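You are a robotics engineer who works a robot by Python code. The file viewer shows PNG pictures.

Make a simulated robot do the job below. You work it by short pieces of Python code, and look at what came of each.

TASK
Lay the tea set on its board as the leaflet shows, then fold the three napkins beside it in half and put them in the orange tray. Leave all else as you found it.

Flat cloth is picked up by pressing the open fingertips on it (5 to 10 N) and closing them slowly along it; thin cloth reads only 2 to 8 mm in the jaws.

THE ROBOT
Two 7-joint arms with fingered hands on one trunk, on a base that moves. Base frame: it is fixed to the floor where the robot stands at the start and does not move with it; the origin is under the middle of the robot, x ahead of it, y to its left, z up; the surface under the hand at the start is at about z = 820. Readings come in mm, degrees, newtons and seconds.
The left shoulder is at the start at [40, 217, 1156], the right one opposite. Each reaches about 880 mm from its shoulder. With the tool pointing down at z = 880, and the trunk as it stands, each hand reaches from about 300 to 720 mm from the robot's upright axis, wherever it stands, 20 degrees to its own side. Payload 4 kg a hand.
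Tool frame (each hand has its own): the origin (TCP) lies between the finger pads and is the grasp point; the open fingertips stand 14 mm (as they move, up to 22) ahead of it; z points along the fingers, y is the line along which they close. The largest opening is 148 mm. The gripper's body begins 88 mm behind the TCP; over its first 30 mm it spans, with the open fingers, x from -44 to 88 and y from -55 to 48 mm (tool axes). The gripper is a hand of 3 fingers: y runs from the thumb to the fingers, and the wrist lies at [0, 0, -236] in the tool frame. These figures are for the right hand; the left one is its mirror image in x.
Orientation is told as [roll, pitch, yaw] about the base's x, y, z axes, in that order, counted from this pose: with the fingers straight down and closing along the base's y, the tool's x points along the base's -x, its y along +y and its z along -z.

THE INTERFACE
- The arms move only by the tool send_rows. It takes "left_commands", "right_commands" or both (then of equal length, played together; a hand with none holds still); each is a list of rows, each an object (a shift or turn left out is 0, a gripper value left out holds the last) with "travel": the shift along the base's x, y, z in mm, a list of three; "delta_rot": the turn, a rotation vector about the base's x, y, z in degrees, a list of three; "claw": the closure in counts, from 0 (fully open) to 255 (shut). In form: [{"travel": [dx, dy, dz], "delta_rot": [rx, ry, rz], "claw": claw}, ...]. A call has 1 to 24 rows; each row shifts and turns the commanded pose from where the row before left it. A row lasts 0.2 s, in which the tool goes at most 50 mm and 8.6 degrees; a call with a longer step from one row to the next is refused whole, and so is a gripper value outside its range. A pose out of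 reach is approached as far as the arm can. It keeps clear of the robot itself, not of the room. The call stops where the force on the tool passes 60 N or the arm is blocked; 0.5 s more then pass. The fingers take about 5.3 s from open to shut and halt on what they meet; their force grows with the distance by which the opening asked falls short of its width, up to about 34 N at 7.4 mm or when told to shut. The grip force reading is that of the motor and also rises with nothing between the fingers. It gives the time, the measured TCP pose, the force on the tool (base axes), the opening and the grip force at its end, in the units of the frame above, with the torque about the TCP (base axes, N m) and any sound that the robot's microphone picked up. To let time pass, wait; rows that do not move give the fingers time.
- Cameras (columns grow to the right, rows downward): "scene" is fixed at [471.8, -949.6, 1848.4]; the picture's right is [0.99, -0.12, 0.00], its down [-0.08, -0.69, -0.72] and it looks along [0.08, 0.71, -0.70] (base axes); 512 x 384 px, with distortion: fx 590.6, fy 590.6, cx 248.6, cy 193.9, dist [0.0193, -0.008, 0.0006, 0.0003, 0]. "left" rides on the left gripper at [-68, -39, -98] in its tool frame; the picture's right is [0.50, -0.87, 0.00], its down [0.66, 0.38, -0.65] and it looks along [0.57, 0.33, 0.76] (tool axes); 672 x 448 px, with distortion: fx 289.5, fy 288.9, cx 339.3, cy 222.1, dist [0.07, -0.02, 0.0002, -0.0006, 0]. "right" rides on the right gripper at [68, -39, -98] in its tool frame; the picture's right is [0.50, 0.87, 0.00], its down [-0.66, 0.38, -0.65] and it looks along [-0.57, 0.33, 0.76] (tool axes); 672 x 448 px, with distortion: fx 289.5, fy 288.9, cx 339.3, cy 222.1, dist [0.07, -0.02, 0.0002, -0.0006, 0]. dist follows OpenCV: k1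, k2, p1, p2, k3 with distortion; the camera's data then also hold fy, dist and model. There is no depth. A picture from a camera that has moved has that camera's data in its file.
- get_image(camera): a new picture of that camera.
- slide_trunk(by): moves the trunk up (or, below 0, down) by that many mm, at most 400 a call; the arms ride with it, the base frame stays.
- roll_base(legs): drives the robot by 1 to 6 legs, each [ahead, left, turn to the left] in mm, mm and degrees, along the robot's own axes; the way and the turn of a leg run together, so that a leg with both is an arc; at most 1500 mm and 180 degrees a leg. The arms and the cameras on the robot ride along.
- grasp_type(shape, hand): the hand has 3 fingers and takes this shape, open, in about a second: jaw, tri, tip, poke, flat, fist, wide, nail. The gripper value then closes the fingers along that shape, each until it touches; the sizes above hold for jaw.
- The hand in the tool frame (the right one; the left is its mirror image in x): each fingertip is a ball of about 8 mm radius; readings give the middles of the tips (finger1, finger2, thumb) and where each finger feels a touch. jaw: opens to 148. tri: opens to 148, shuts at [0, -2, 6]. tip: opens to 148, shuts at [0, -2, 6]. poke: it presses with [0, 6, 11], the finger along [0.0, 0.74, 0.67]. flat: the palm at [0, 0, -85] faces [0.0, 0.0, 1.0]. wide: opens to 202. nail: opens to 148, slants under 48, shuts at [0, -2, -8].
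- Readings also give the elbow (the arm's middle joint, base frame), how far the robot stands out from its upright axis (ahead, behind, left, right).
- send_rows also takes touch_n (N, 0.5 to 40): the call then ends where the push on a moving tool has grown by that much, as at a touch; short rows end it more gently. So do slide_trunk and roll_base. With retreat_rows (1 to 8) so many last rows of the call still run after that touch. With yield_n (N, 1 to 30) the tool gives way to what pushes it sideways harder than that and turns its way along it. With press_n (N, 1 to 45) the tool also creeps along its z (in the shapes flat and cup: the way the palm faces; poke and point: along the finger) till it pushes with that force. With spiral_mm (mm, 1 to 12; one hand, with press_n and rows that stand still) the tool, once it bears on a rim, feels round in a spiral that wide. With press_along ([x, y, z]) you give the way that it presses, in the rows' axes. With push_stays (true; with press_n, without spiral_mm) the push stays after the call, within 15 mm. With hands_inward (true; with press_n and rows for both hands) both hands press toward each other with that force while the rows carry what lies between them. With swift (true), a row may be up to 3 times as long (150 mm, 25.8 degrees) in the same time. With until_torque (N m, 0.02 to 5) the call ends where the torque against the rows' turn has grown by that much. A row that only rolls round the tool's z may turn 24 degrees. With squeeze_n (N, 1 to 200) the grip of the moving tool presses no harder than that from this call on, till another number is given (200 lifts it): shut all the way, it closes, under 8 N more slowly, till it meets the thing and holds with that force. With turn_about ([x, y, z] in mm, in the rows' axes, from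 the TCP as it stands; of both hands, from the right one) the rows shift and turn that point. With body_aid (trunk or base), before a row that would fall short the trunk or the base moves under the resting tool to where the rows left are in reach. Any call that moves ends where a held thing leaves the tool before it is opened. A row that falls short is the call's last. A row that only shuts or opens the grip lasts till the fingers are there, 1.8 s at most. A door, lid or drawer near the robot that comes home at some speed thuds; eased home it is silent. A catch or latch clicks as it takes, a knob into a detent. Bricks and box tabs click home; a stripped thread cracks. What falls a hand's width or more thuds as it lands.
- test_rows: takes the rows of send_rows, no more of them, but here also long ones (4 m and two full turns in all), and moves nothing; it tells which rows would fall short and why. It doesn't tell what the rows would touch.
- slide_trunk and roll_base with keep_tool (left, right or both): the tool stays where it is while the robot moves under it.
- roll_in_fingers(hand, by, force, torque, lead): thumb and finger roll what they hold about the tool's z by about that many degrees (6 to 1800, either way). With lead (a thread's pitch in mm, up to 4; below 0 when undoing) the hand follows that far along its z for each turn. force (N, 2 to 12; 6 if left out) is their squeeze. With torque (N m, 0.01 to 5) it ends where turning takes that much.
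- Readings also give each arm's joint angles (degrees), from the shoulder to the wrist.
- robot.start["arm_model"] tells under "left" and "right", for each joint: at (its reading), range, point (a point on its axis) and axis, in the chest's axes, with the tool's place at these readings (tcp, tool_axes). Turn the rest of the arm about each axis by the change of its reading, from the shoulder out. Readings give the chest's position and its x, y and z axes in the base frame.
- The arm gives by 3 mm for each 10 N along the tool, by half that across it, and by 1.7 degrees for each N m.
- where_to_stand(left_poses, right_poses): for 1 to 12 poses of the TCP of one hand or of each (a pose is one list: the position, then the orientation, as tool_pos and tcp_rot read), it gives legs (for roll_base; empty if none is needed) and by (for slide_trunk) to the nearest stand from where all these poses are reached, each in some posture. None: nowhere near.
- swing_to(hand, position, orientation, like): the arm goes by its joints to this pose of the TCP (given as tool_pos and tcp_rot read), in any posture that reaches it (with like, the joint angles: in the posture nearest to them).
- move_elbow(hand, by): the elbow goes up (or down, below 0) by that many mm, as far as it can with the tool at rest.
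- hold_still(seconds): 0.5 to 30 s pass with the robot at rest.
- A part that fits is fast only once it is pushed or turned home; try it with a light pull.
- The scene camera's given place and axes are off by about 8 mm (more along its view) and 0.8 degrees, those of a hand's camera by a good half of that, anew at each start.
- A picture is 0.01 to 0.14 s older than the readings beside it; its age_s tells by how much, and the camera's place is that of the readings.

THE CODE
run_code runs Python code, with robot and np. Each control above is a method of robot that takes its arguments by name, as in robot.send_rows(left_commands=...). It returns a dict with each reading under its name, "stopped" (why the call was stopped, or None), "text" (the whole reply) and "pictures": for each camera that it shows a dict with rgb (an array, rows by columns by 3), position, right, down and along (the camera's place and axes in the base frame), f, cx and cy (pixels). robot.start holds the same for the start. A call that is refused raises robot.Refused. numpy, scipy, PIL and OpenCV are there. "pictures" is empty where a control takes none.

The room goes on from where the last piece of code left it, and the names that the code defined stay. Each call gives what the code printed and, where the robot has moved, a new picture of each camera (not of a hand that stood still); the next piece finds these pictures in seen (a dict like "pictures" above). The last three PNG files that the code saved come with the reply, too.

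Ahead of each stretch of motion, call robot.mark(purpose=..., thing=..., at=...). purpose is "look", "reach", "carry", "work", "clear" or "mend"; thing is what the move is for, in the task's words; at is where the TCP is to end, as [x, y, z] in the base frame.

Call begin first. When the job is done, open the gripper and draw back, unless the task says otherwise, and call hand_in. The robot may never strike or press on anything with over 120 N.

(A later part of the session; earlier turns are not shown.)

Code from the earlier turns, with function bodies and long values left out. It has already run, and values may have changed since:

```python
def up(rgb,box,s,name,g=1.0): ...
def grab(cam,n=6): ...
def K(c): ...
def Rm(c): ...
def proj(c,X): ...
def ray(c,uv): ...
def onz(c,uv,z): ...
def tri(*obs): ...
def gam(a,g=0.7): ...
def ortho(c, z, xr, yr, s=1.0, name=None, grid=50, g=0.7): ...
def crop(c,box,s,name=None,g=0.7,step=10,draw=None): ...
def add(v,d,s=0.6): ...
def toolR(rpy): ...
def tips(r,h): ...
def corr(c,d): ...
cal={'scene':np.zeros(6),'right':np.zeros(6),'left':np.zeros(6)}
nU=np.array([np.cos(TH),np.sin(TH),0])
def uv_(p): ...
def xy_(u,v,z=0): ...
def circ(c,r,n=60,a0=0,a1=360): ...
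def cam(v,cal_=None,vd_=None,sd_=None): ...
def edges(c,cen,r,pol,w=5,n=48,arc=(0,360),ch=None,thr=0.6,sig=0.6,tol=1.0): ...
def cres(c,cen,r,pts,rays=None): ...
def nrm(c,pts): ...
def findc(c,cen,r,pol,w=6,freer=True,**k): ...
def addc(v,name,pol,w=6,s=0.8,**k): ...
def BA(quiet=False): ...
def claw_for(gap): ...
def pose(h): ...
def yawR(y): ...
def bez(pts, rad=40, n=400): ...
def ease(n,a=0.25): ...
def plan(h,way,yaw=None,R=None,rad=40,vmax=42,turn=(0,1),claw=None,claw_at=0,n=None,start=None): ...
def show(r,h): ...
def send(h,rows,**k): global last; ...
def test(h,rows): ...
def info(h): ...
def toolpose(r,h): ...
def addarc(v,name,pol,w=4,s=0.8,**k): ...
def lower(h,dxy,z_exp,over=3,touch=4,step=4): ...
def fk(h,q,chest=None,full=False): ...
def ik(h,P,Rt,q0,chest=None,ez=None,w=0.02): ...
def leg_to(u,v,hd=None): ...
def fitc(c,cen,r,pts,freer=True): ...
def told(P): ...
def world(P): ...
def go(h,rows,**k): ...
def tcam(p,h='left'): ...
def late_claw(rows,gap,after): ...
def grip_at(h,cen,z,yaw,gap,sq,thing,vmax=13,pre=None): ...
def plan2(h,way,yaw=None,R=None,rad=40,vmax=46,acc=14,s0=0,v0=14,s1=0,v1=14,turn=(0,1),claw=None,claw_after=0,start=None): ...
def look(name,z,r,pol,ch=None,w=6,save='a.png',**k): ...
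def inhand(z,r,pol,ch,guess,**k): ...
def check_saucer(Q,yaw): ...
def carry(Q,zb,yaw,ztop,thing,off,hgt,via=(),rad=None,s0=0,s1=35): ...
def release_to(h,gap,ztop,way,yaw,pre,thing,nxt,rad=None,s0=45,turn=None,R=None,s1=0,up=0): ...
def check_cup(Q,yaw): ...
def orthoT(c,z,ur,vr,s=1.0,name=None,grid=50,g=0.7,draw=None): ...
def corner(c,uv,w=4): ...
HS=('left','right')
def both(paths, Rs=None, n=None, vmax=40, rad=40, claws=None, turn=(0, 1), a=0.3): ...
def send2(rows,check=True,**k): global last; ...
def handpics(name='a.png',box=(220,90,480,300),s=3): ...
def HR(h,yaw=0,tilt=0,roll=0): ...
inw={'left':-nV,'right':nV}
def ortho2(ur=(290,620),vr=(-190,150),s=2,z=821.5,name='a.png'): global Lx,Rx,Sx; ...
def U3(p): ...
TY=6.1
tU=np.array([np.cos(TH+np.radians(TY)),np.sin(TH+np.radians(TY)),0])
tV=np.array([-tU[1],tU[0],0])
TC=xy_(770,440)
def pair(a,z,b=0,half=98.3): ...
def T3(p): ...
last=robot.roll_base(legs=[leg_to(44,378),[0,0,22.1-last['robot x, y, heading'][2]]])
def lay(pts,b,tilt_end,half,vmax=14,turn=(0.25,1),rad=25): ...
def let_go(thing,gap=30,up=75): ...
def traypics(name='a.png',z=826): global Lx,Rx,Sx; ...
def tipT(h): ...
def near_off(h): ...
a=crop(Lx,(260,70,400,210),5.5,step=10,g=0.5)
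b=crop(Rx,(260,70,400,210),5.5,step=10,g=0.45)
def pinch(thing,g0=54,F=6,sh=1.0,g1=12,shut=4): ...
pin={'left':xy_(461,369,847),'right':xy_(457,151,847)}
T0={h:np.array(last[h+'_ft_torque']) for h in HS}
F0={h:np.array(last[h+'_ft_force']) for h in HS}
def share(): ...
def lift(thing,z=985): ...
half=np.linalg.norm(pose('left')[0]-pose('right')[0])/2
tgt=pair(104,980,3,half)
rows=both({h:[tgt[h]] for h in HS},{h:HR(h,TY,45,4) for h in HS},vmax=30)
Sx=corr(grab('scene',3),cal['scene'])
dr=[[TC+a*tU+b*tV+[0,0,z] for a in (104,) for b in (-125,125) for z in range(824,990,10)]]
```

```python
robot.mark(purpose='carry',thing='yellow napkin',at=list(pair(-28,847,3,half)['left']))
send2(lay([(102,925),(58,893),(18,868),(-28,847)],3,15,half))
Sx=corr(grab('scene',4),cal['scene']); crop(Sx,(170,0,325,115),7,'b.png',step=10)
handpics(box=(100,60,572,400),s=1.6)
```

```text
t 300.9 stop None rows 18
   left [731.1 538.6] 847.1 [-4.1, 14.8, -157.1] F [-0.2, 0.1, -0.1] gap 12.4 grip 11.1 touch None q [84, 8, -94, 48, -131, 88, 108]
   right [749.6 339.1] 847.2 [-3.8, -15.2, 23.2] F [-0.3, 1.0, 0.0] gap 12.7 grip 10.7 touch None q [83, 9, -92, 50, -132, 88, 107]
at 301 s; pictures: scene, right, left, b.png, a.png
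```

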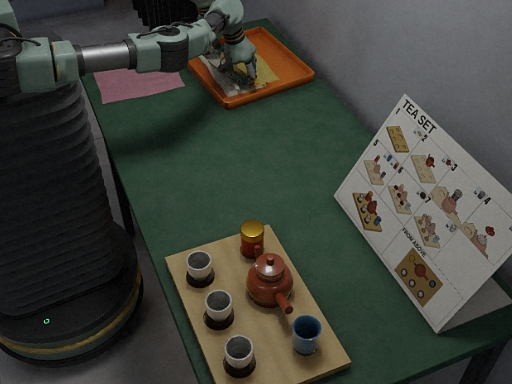

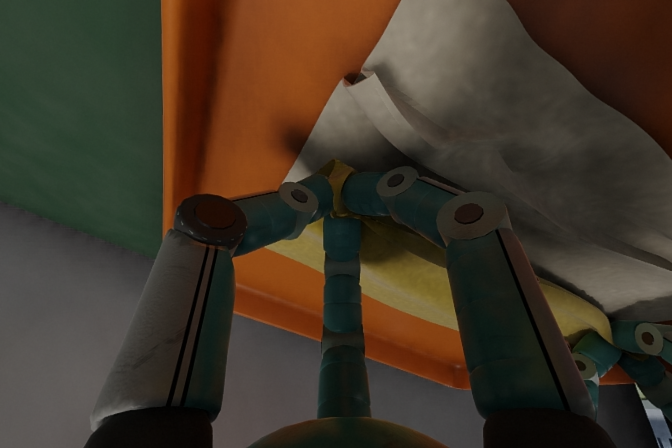

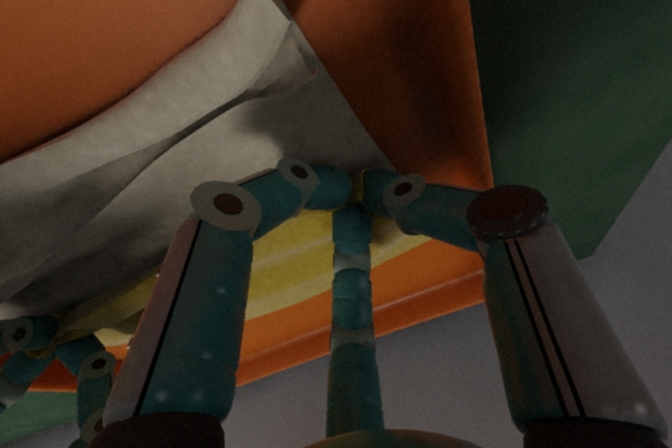

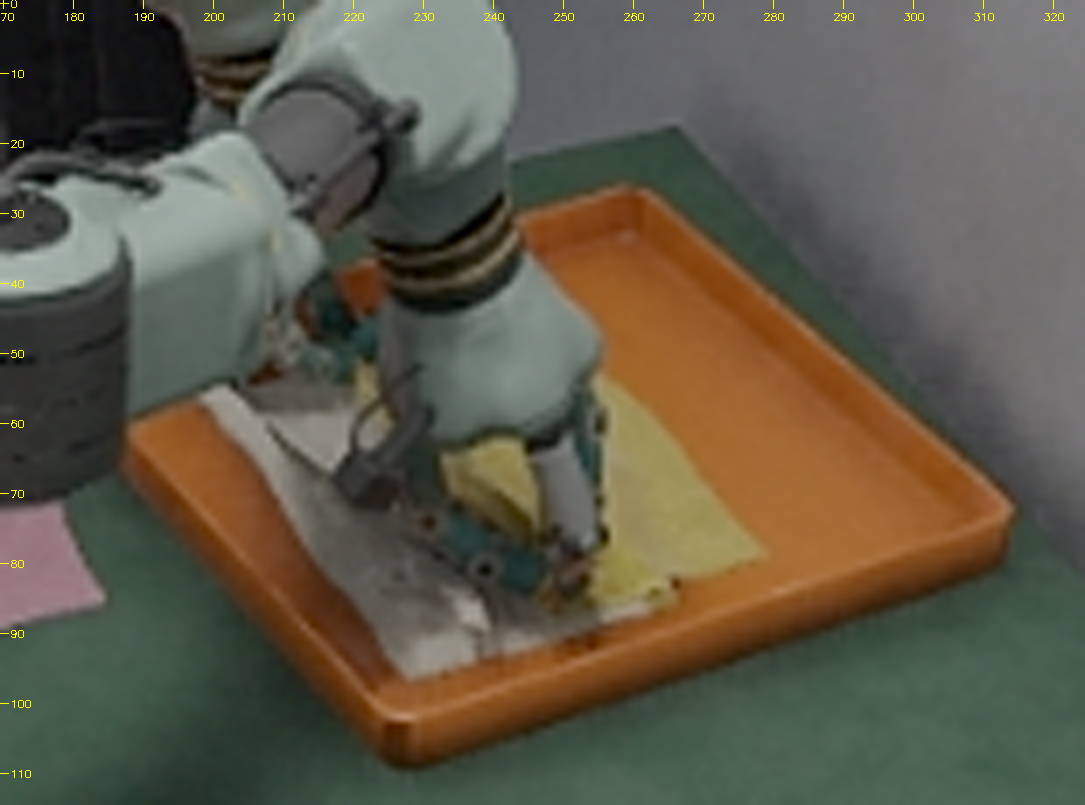

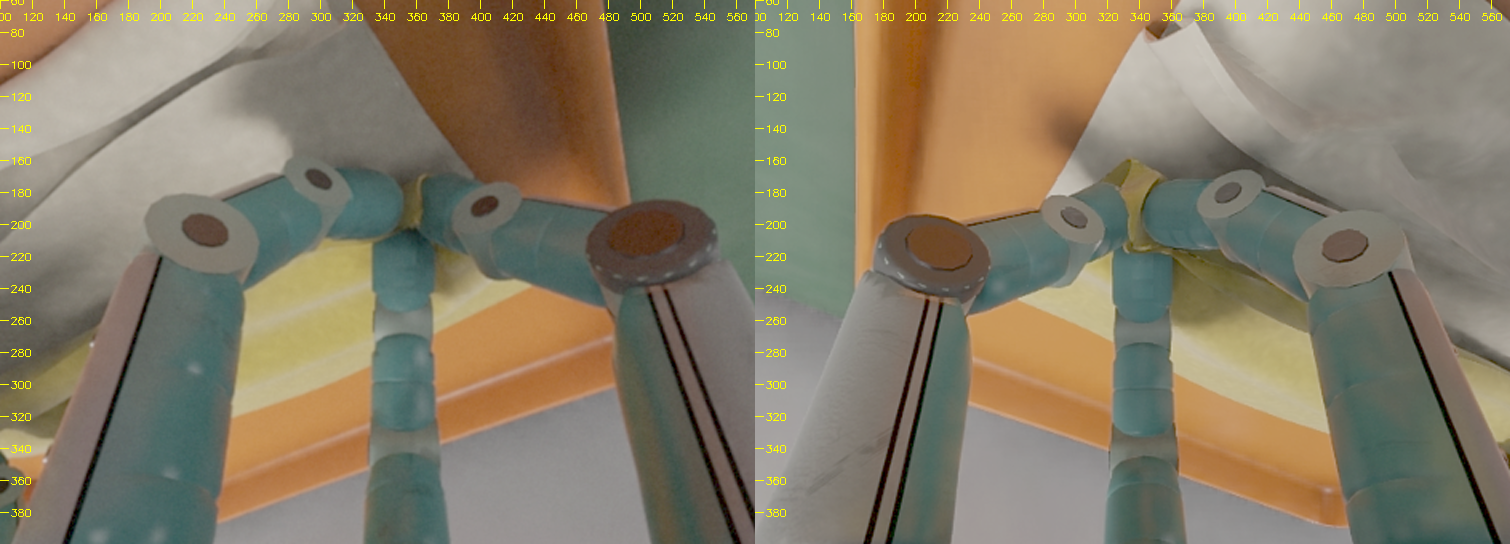

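```python
import inspect
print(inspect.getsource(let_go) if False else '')
let_go('yellow napkin')
traypics()
print(pose('left'),pose('right'))
```

```text
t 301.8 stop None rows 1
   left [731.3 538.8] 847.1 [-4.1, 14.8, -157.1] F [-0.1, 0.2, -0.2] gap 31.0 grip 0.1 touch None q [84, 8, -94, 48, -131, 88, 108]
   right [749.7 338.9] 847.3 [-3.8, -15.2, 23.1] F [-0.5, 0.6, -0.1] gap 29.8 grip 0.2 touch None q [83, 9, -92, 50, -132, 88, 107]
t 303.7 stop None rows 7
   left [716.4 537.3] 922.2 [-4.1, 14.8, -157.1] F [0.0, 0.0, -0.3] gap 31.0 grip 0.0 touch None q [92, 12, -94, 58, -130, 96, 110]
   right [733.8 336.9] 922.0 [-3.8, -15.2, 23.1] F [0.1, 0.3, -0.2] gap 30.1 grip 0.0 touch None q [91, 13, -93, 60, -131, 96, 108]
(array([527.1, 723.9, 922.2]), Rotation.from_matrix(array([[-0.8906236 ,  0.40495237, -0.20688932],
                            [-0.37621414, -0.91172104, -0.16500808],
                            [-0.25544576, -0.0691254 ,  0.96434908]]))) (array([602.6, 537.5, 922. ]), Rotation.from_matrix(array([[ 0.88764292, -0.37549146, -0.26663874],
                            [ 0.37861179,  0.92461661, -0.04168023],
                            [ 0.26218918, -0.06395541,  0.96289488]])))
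at 304 s; pictures: scene, right, left, a.png
```

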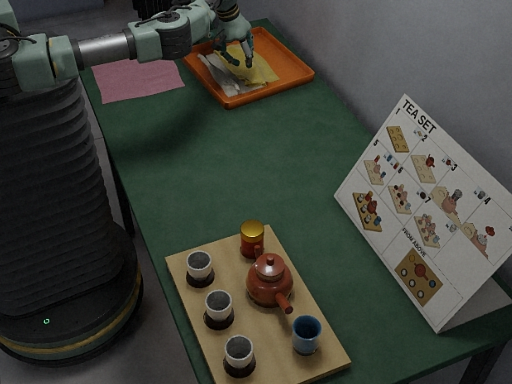

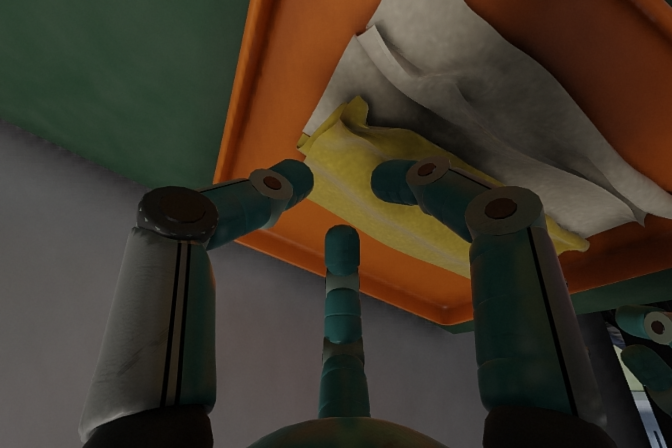

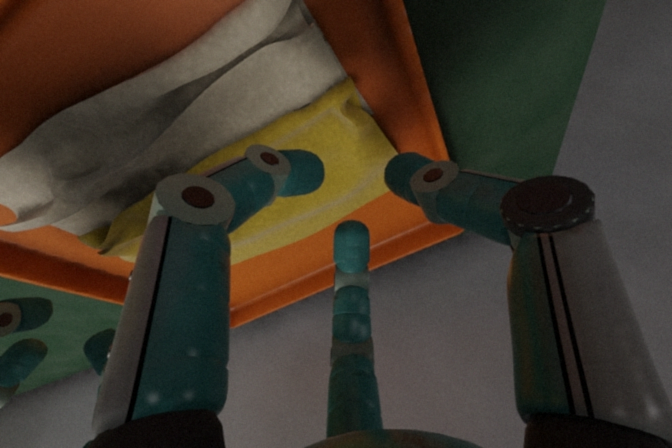

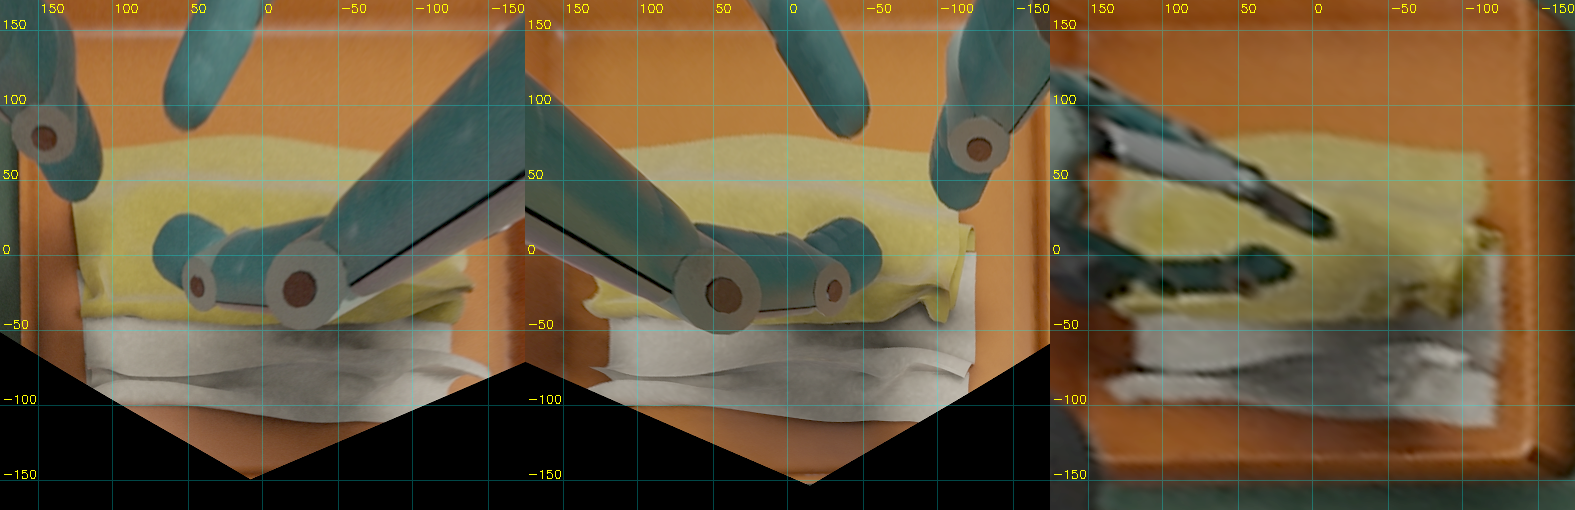

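```python
import inspect
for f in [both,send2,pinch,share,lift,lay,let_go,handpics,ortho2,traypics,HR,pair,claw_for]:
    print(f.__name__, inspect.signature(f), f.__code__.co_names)
print(pin, inw)
print([ (h,uv_(pose(h)[0])) for h in HS])
from PIL import Image
im=Image.fromarray(seen['scene']['rgb']).crop((70,10,330,130)).resize((1300,600),Image.BICUBIC); im.save('b.png')
```

```text
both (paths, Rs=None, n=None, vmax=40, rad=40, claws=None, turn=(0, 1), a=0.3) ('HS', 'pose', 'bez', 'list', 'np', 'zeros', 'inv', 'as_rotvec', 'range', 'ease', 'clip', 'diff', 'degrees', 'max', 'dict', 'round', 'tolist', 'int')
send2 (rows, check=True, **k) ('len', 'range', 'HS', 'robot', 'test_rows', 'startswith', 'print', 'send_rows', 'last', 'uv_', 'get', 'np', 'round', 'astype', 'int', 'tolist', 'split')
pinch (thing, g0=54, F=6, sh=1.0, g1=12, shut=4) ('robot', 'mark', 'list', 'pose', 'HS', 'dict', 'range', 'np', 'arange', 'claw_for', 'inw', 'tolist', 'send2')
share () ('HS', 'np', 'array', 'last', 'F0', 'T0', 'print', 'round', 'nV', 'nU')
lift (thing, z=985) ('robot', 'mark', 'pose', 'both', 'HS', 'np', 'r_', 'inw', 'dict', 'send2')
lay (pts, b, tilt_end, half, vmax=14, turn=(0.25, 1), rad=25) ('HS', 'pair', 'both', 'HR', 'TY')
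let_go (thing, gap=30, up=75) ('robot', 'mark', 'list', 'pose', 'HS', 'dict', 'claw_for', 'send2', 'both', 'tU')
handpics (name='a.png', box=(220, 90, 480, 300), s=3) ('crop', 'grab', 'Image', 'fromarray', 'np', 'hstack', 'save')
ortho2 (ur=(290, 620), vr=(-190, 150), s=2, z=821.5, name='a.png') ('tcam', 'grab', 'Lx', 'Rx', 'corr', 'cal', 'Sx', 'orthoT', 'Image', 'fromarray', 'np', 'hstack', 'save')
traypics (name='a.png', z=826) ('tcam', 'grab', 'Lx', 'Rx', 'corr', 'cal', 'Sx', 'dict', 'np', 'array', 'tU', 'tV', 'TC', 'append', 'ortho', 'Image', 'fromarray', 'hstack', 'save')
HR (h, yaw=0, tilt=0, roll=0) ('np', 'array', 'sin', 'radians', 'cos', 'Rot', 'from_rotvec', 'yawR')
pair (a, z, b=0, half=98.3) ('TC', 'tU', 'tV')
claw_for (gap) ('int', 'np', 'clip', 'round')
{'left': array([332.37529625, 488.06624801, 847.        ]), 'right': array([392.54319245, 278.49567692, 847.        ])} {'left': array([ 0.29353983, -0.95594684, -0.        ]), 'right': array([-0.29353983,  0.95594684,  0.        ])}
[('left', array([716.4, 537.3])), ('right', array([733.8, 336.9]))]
at 304 s; pictures: b.png
```

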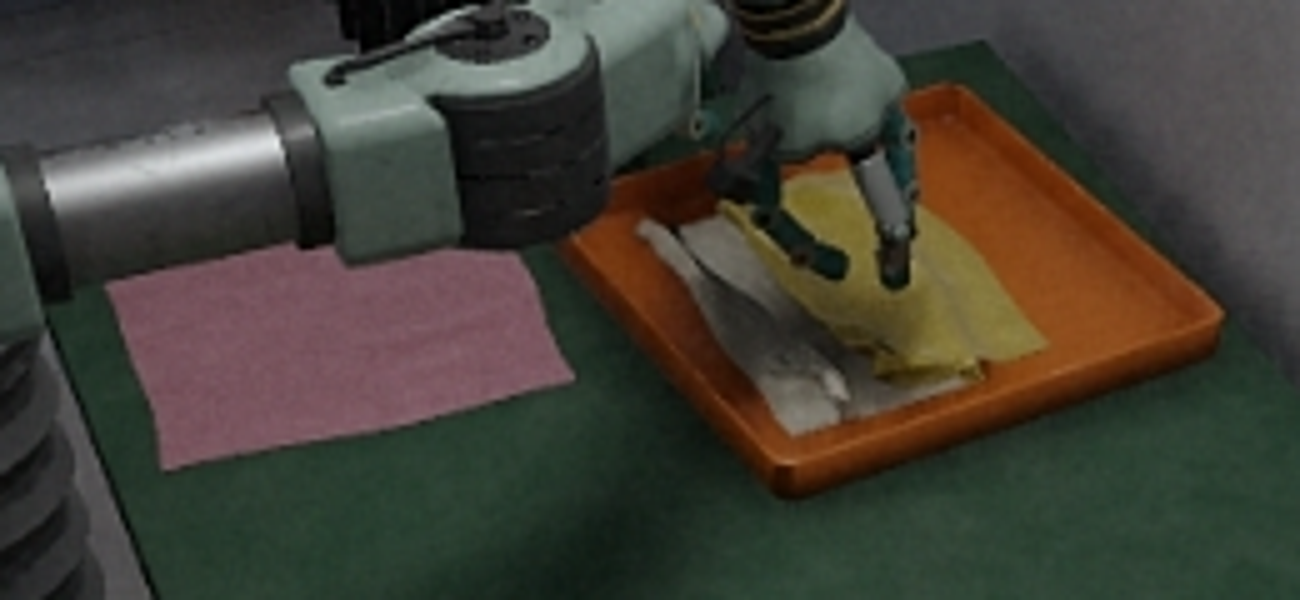

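```python
pin={'left':xy_(455,656,843),'right':xy_(451,432,843)}
print(pin)
robot.mark(purpose='reach',thing='pink napkin',at=pin['right'].round(1).tolist())
rows=both({h:[pin[h]+np.array([0,0,85])+nU*25,pin[h]] for h in HS},{h:HR(h,-1,0,4) for h in HS},vmax=30,rad=70,claws=claw_for(78),turn=(0,0.85))
print({h:len(rows[h]) for h in rows} if isinstance(rows,dict) else len(rows))
send2(rows)
ortho2(ur=(290,620),vr=(380,720),s=1.6)
```

```text
{'left': array([242.39368315, 760.66175293, 843.        ]), 'right': array([304.32281835, 545.35550078, 843.        ])}
{'left': 15, 'right': 15}
t 308.1 stop None rows 15
   left [454.9 655.2] 842.7 [-4.0, 0.2, -163.8] F [-0.3, 0.2, 0.9] gap 77.2 grip 0.0 touch None q [85, 48, -98, 117, -132, 102, 122]
   right [451.6 432.4] 843.4 [-4.0, 0.1, 16.1] F [-0.4, 0.2, 0.2] gap 76.6 grip 0.1 touch None q [81, 9, -93, 103, -136, 112, 154]
at 308 s; pictures: scene, right, left, a.png
```

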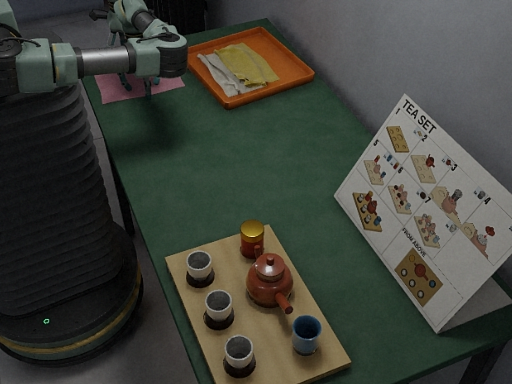

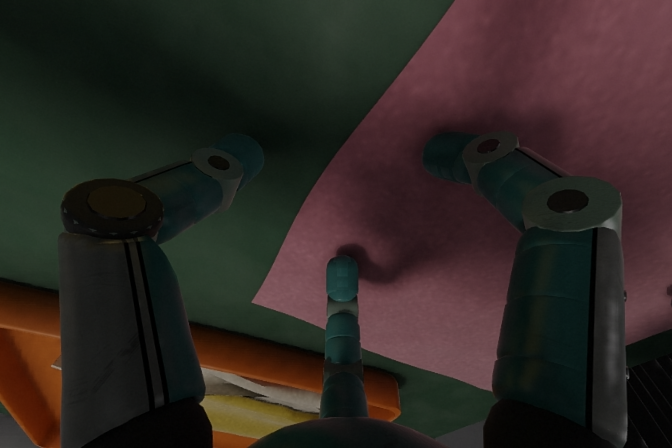

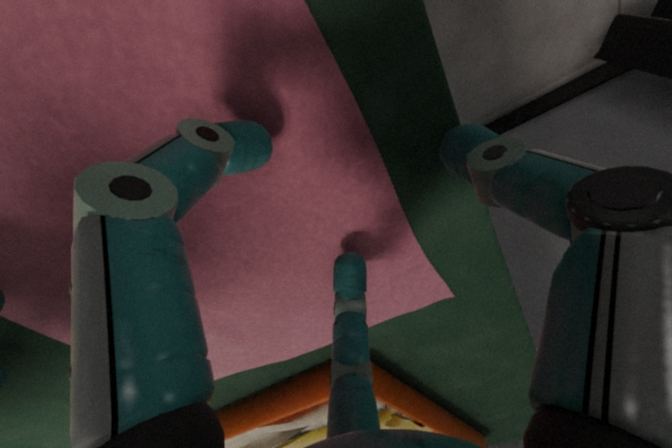

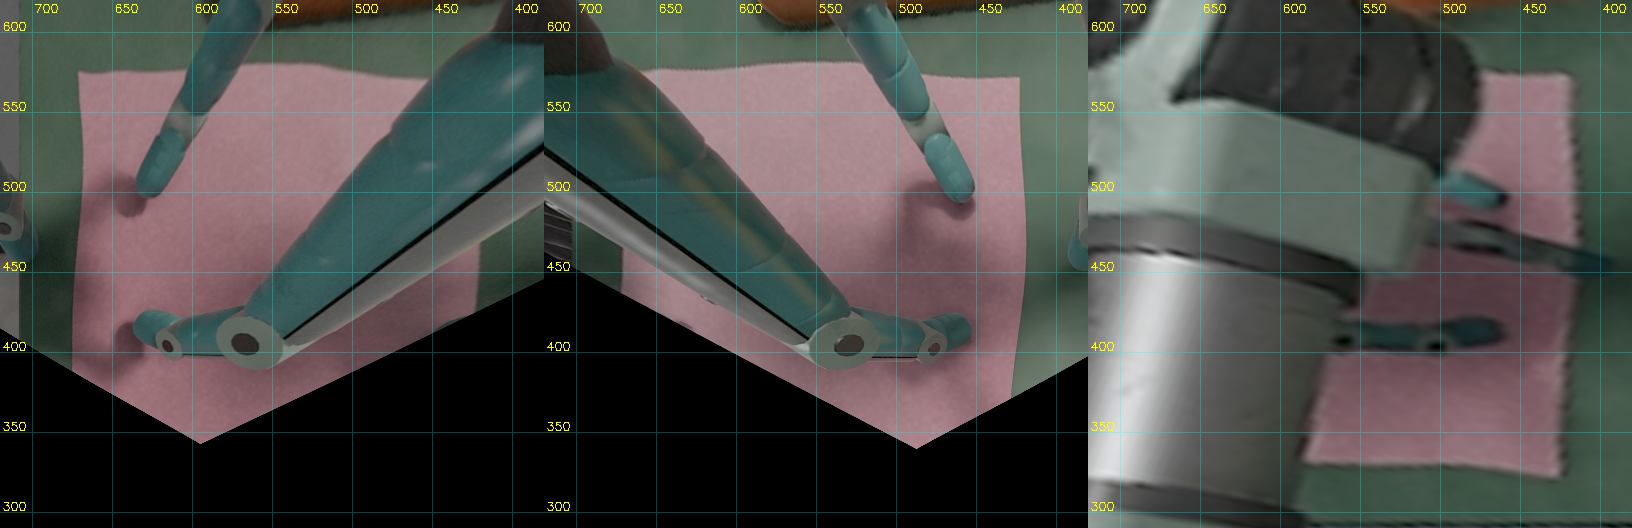

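```python
pinch('pink napkin',g0=78,F=6,sh=0.8)
ortho2(ur=(290,620),vr=(380,720),s=1.6)
```

```text
t 316.0 stop None rows 26
   left [453.1 642.4] 832.4 [-4.0, 0.0, -163.8] F [-3.4, -1.4, 6.7] gap 18.3 grip 5.4 touch [[-8.8, 8.2, 11.9], None, None] q [83, 46, -98, 117, -133, 102, 124]
   right [453.3 445.7] 832.4 [-3.8, -0.2, 16.1] F [1.1, 1.1, 6.5] gap 14.9 grip 4.9 touch [None, [-6.6, 8.2, 11.9], None] q [80, 7, -94, 100, -136, 111, 154]
at 316 s; pictures: scene, right, left, a.png
```

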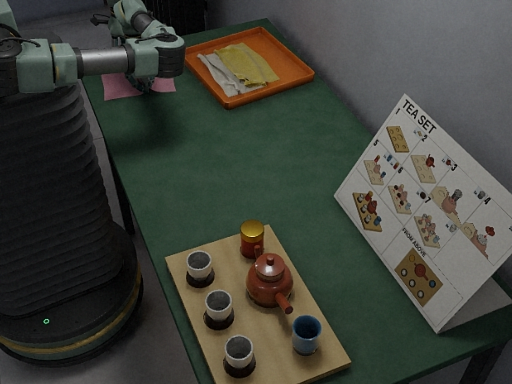

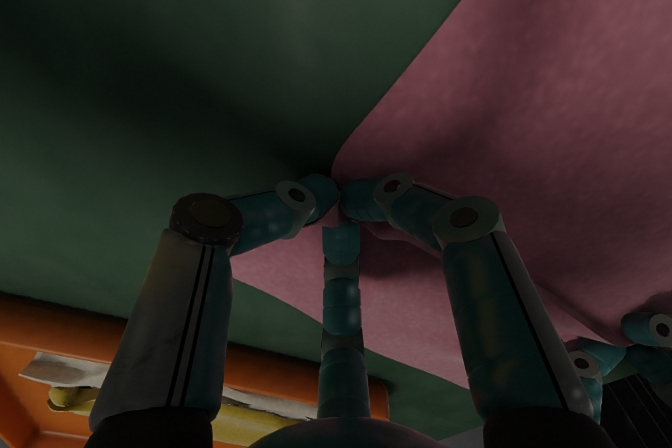

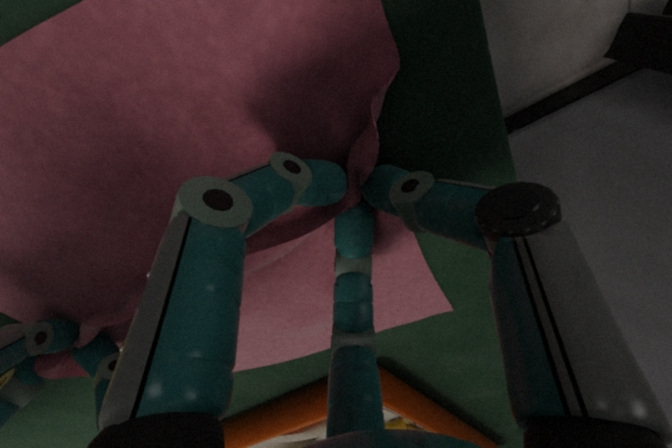

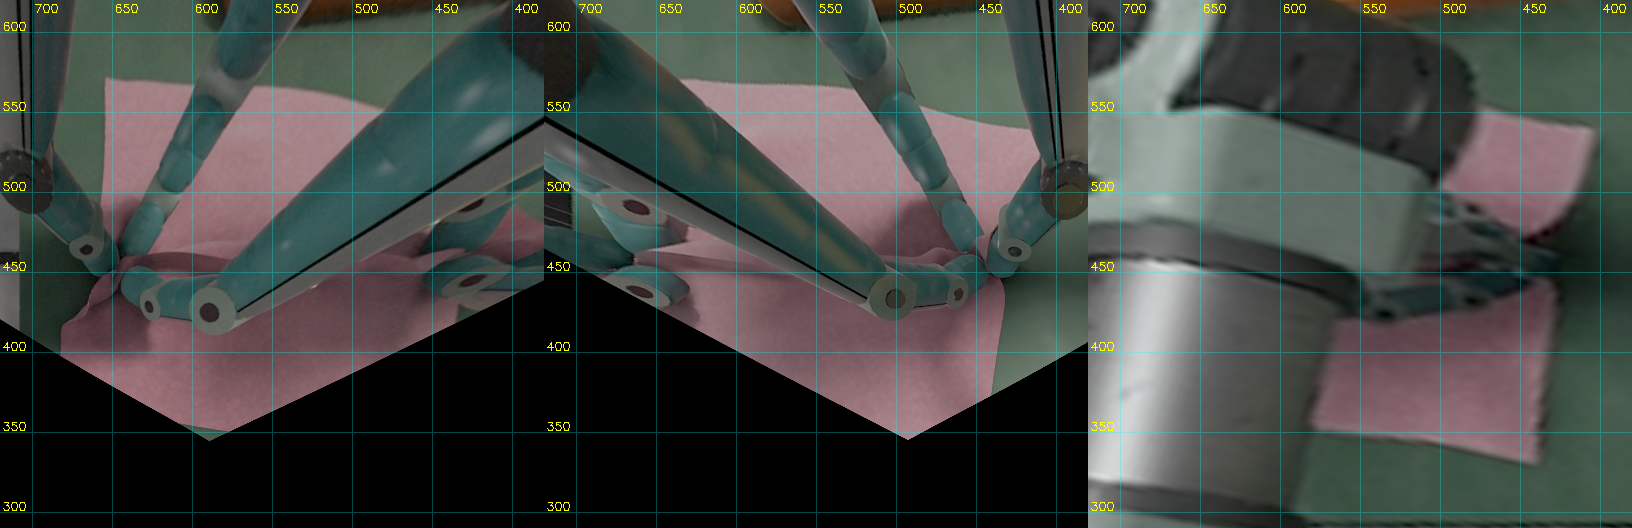

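```python
ortho2(ur=(290,620),vr=(380,720),s=2.2)
L=grab('left','pL'); R=grab('right','pR'); S=grab('scene','pS')
print(type(L), L.keys() if hasattr(L,'keys') else None)
a=np.clip((np.asarray(L['rgb']).astype(float)/255)**0.6*255*1.15,0,255).astype(np.uint8)
b=np.clip((np.asarray(R['rgb']).astype(float)/255)**0.6*255*1.15,0,255).astype(np.uint8)
Image.fromarray(np.hstack([a,b])).resize((2016,672),Image.BICUBIC).save('b.png')
Image.fromarray(S['rgb']).crop((70,10,230,120)).resize((1280,880),Image.BICUBIC).save('c.png')
```

```text
Traceback (most recent call last):
  File "code96", line 2, in <module>
    L=grab('left','pL'); R=grab('right','pR'); S=grab('scene','pS')
  File "code2", line 6, in grab
    for i in range(n):
             ~~~~~^^^
TypeError: 'str' object cannot be interpreted as an integer
at 316 s; pictures: none, as the robot has not moved
```

```python
ortho2(ur=(290,620),vr=(380,720),s=1.9)
L=grab('left',4); R=grab('right',4); S=grab('scene',6)
a=np.clip((np.asarray(L['rgb']).astype(float)/255)**0.6*255*1.15,0,255).astype(np.uint8)
b=np.clip((np.asarray(R['rgb']).astype(float)/255)**0.6*255*1.15,0,255).astype(np.uint8)
Image.fromarray(np.hstack([a,b])).resize((2016,672),Image.BICUBIC).save('b.png')
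Image.fromarray(np.asarray(S['rgb']).astype(np.uint8)).crop((70,10,230,120)).resize((1280,880),Image.BICUBIC).save('c.png')
```

```text
at 316 s; pictures: a.png, c.png
```

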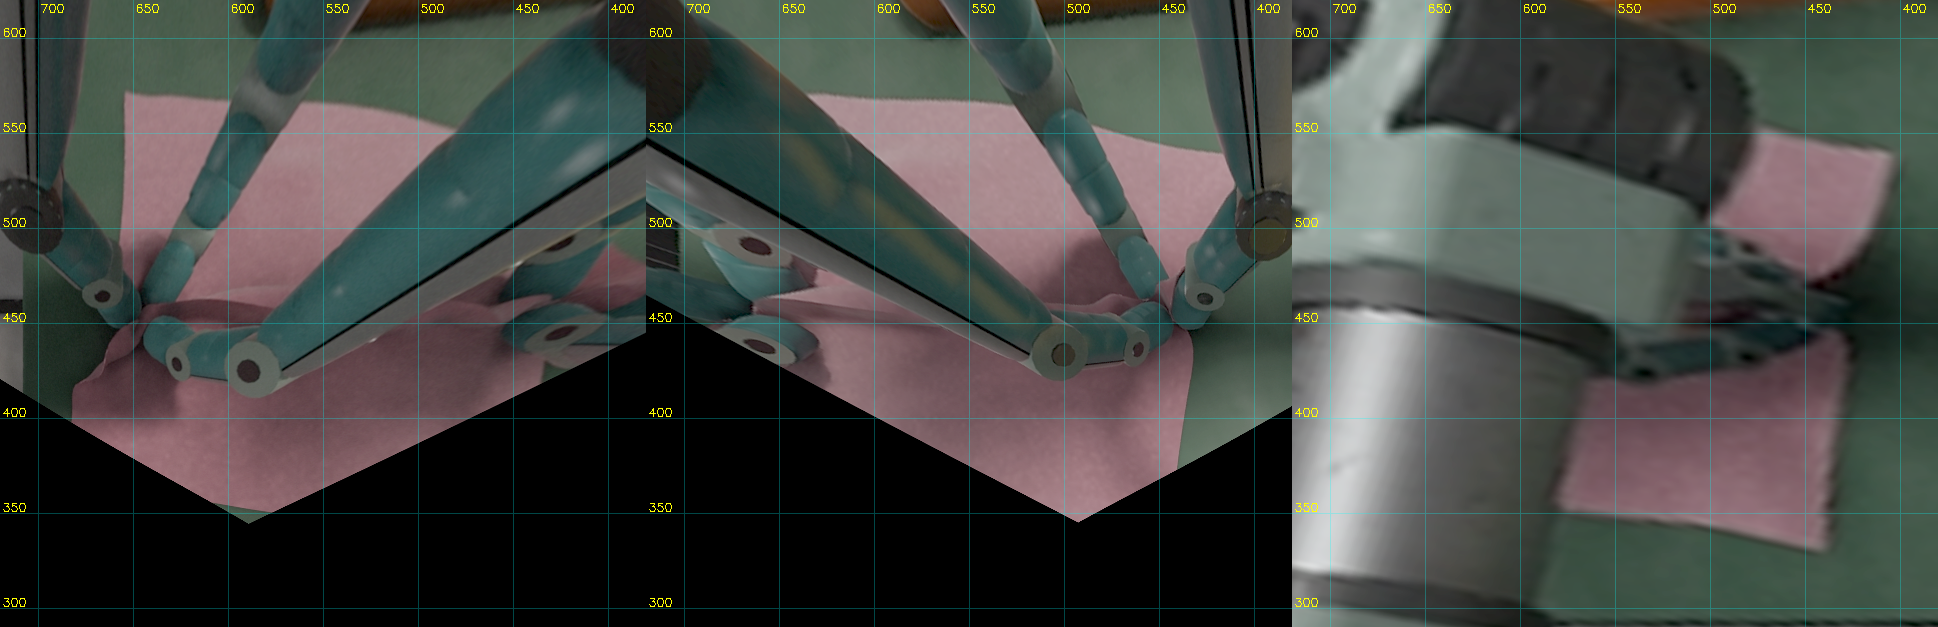

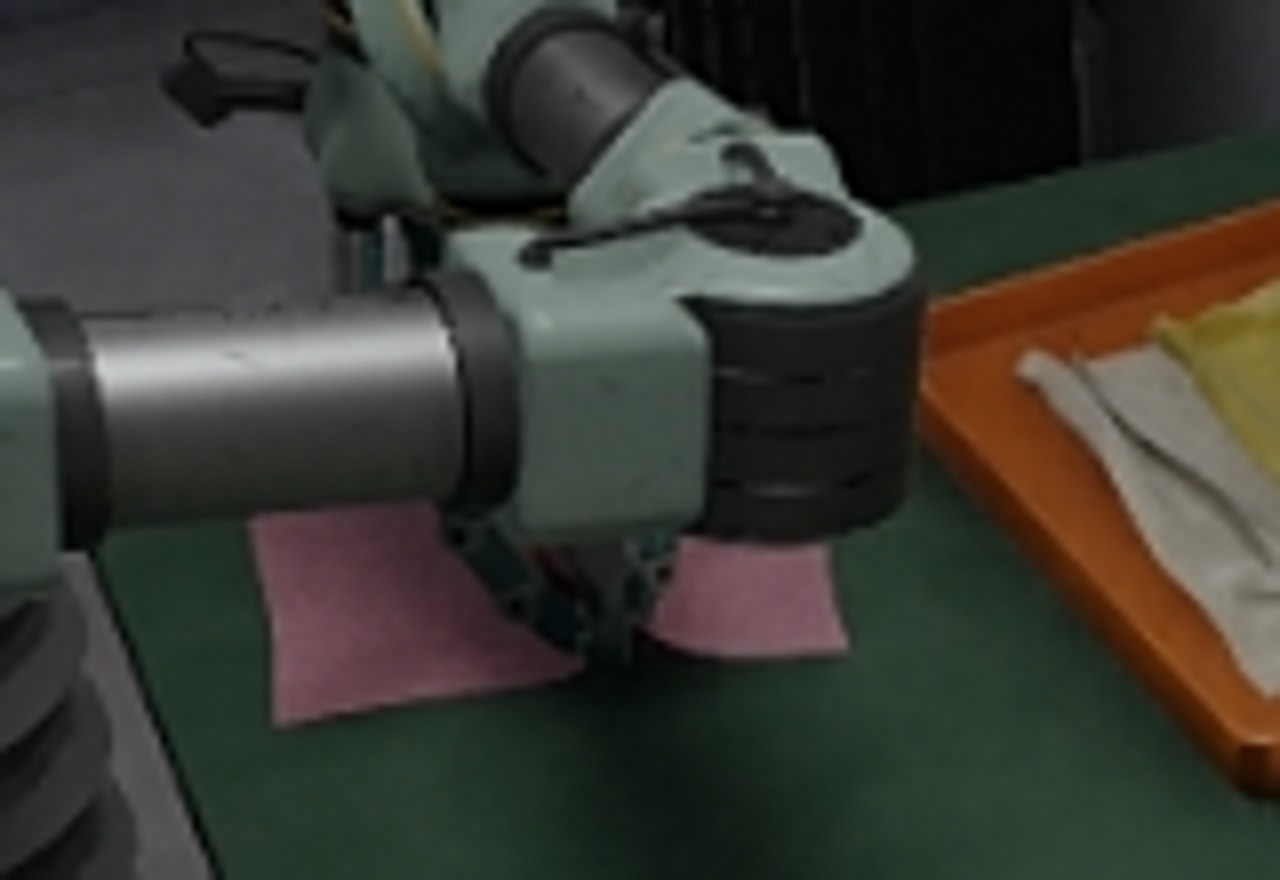

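```python
S=grab('scene',24)
im=np.asarray(S['rgb']).astype(float)
c=im[30:110,185:305]
c=np.clip((c/255)**0.8*255*1.25,0,255).astype(np.uint8)
import cv2
c=cv2.resize(c,None,fx=12,fy=12,interpolation=cv2.INTER_LANCZOS4)
Image.fromarray(c).save('a.png')
R=grab('right',10); L=grab('left',10)
b=np.clip((np.asarray(R['rgb']).astype(float)/255)**0.6*255*1.3,0,255).astype(np.uint8)[320:448,0:420]
Image.fromarray(cv2.resize(b,None,fx=4,fy=4,interpolation=cv2.INTER_CUBIC)).save('b.png')
```

```text
at 316 s; pictures: a.png, b.png
```

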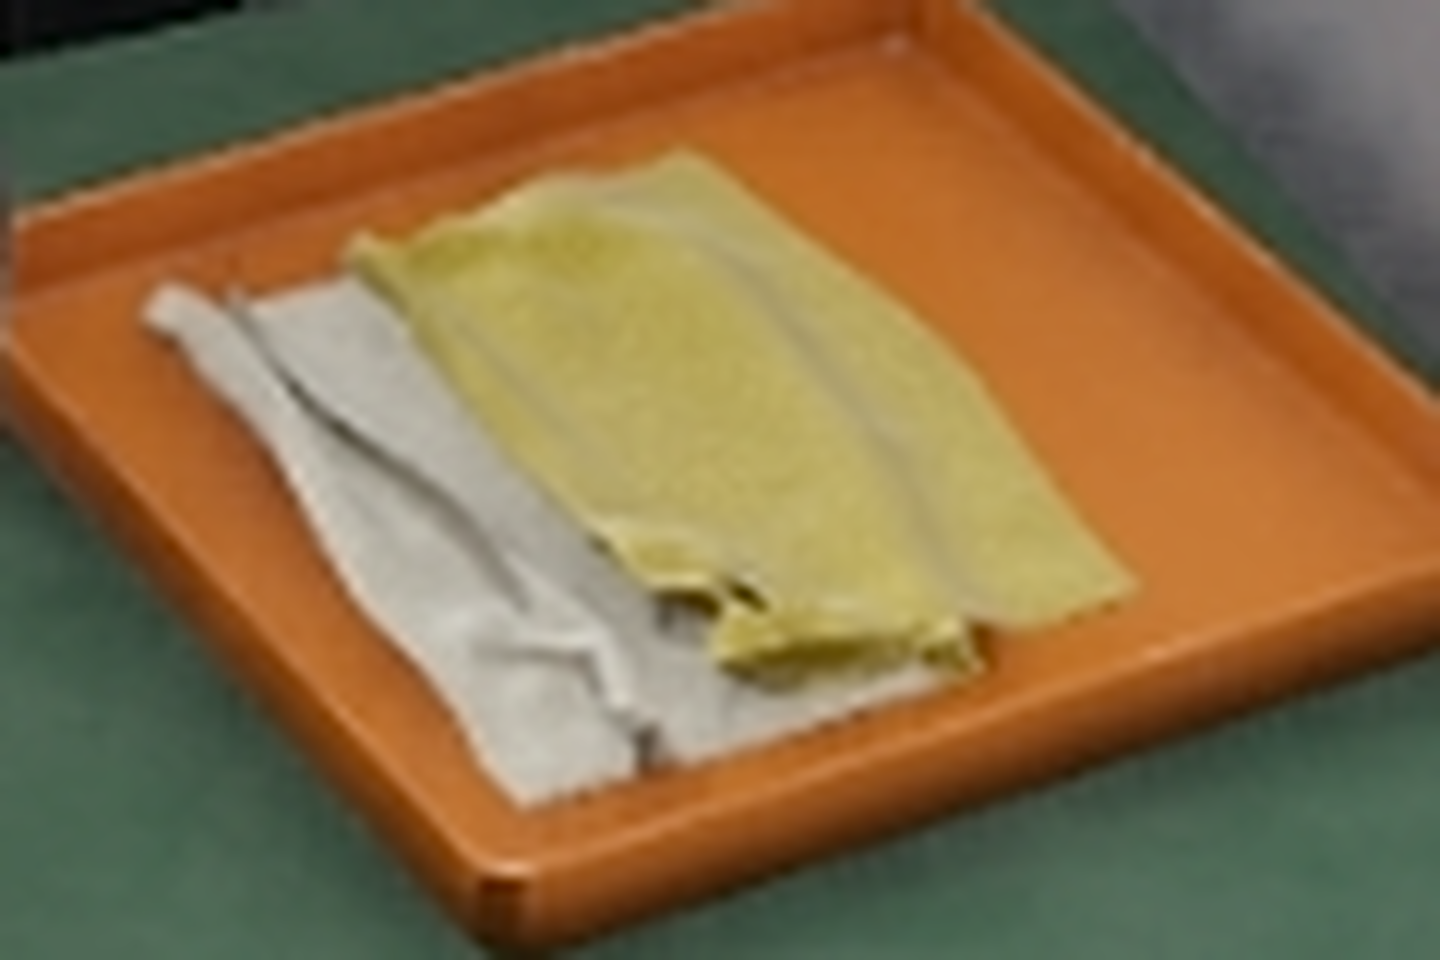

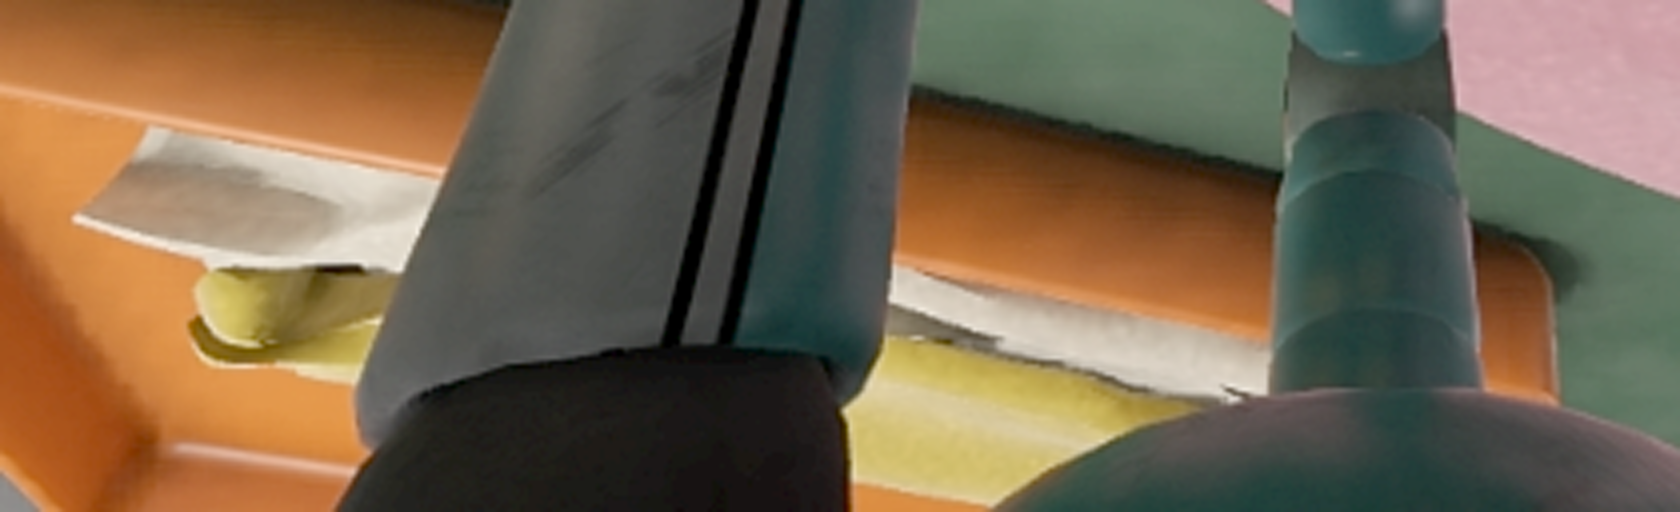

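```python
print(last['left'].keys())
robot.mark(purpose='mend',thing='pink napkin',at=xy_(452,433,840).round(1).tolist())
gaps=list(np.arange(22,79,4))
rows={h:[dict(travel=(-inw[h]*0.85+np.array([0,0,0.45])).tolist(),claw=claw_for(g)) for g in gaps]+[dict(claw=claw_for(78)) for i in range(4)] for h in HS}
send2(rows,check=False,press_n=5,squeeze_n=5)
for h in HS: print(h,{k:last[h][k] for k in last[h] if 'orque' in k or 'orce' in k})
print(F0,T0)
share()
ortho2(ur=(290,620),vr=(380,720),s=1.6)
```

```text
Traceback (most recent call last):
  File "code99", line 1, in <module>
    print(last['left'].keys())
          ~~~~^^^^^^^^
KeyError: 'left'
at 316 s; pictures: none, as the robot has not moved
```

```python
print({k:v for k,v in last.items() if k not in('text','pictures')})
print(F0,T0)
print(last['text'])
```

```text
{'stopped': None, 'time_s': 316.0, 'left_tool_pos': [244.6, 747.1, 832.4], 'left_tcp_rot': [-4.0, 0.0, -163.8], 'left_ft_force': [-3.4, -1.4, 6.7], 'left_mean force': [-3.37, -1.3, 6.06], 'left_ft_torque': [-0.11, -0.03, 0.0], 'left_finger_gap': 18.3, 'left_grasp_force': 5.4, 'left_shape': 'jaw', 'left_fingertips': [[-13.3, 5.3, 2.7], [9.0, 4.4, 3.3], [-0.1, -13.7, 3.9]], 'left_touch': [[-8.8, 8.2, 11.9], None, None], 'left_joint angles': [83.3, 46.2, -98.1, 116.8, -133.4, 101.5, 124.5], 'left_elbow': [46.0, 918.0, 1120.0], 'right_tool_pos': [302.5, 559.1, 832.4], 'right_tcp_rot': [-3.8, -0.2, 16.1], 'right_ft_force': [1.1, 1.1, 6.5], 'right_mean force': [1.07, 1.52, 5.65], 'right_ft_torque': [0.13, -0.09, -0.01], 'right_finger_gap': 14.9, 'right_grasp_force': 4.9, 'right_shape': 'jaw', 'right_fingertips': [[6.5, 4.0, 3.0], [-9.4, 4.8, 3.1], [-0.8, -10.8, 3.8]], 'right_touch': [None, [-6.6, 8.2, 11.9], None], 'right_joint angles': [79.7, 7.3, -93.6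, 100.5, -136.5, 110.7, 154.0], 'right_elbow': [389.0, 309.0, 1089.0], "left joints allow a turn about the tool's z of": [310.0, -70.0], "right joints allow a turn about the tool's z of": [40.0, -340.0], 'trunk travel left (down, up)': [-328.0, 178.0], 'robot x, y, heading': [-65.9, 373.2, 22.3], 'stands out': [490.0, 280.0, 530.0, 290.0], 'chest position': [-65.7, 376.8, 1155.6], 'chest axes': [[0.926, 0.3775, -0.0034], [-0.3775, 0.926, -0.0011], [0.0028, 0.0023, 1.0]]}
{'left': array([-0.4,  0.2,  1.1]), 'right': array([ 0. ,  0. , -0.3])} {'left': array([-0.03, -0.07,  0.01]), 'right': array([-0.02, -0.01, -0.01])}
time_s: 316.0
left_tool_pos: [244.6, 747.1, 832.4]
left_tcp_rot: [-4.0, 0.0, -163.8]
left_ft_force: [-3.4, -1.4, 6.7]
left_mean force: [-3.37, -1.3, 6.06]
left_ft_torque: [-0.11, -0.03, 0.0]
left_finger_gap: 18.3
left_grasp_force: 5.4
left_shape: jaw
left_fingertips: [[-13.3, 5.3, 2.7], [9.0, 4.4, 3.3], [-0.1, -13.7, 3.9]]
left_touch: [[-8.8, 8.2, 11.9], -, -]
left_joint angles: [83.3, 46.2, -98.1, 116.8, -133.4, 101.5, 124.5]
left_elbow: [46.0, 918.0, 1120.0]
right_tool_pos: [302.5, 559.1, 832.4]
right_tcp_rot: [-3.8, -0.2, 16.1]
right_ft_force: [1.1, 1.1, 6.5]
right_mean force: [1.07, 1.52, 5.65]
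right_ft_torque: [0.13, -0.09, -0.01]
right_finger_gap: 14.9
right_grasp_force: 4.9
right_shape: jaw
right_fingertips: [[6.5, 4.0, 3.0], [-9.4, 4.8, 3.1], [-0.8, -10.8, 3.8]]
right_touch: [-, [-6.6, 8.2, 11.9], -]
right_joint angles: [79.7, 7.3, -93.6, 100.5, -136.5, 110.7, 154.0]
right_elbow: [389.0, 309.0, 1089.0]
left joints allow a turn about the tool's z of: [310.0, -70.0]
right joints allow a turn about the tool's z of: [40.0, -340.0]
trunk travel left (down, up): [-328.0, 178.0]
robot x, y, heading: [-65.9, 373.2, 22.3]
stands out: [490.0, 280.0, 530.0, 290.0]
chest position: [-65.7, 376.8, 1155.6]
chest axes: [[0.926, 0.3775, -0.0034], [-0.3775, 0.926, -0.0011], [0.0028, 0.0023, 1.0]]
at 316 s; pictures: none, as the robot has not moved
```

```python
robot.mark(purpose='mend',thing='pink napkin',at=xy_(452,433,840).round(1).tolist())
gaps=list(np.arange(22,79,4))
rows={h:[dict(travel=(-inw[h]*0.85+np.array([0,0,0.45])).tolist(),claw=claw_for(g)) for g in gaps]+[dict(claw=claw_for(78)) for i in range(4)] for h in HS}
send2(rows,check=False,press_n=5,squeeze_n=5)
for h in HS: print(h,{k:last[k] for k in last if k.startswith(h) and ('orque' in k or 'orce' in k or 'tips' in k or 'touch' in k)})
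share()
ortho2(ur=(290,620),vr=(380,720),s=1.6)
```

```text
t 321.5 stop None rows 19
   left [454.4 655. ] 836.8 [-3.8, 0.0, -163.8] F [-0.5, -1.7, 4.2] gap 78.4 grip 0.0 touch [[-40.8, 30.3, 15.0], None, None] q [84, 48, -98, 116, -133, 101, 122]
   right [451.6 433.2] 837.3 [-3.6, 0.1, 16.1] F [-0.7, 2.0, 5.1] gap 80.3 grip 0.0 touch None q [80, 9, -93, 103, -136, 111, 154]
left {'left_ft_force': [-0.5, -1.7, 4.2], 'left_mean force': [0.5, -1.08, 4.93], 'left_ft_torque': [-0.16, 0.05, 0.06], 'left_grasp_force': 0.0, 'left_fingertips': [[-43.1, 25.1, 6.2], [39.8, 22.9, 5.1], [-0.8, -46.8, 5.2]], 'left_touch': [[-40.8, 30.3, 15.0], None, None]}
right {'right_ft_force': [-0.7, 2.0, 5.1], 'right_mean force': [-0.04, 1.3, 4.57], 'right_ft_torque': [0.0, 0.06, -0.02], 'right_grasp_force': 0.0, 'right_fingertips': [[42.3, 24.6, 5.6], [-43.1, 23.8, 5.9], [-0.3, -47.3, 6.8]]}
left F [-0.1 -1.9  3.1] cop u -46 v -20
right F [-0.7  2.   5.4] cop u -11 v 1
at 322 s; pictures: scene, right, left, a.png
```

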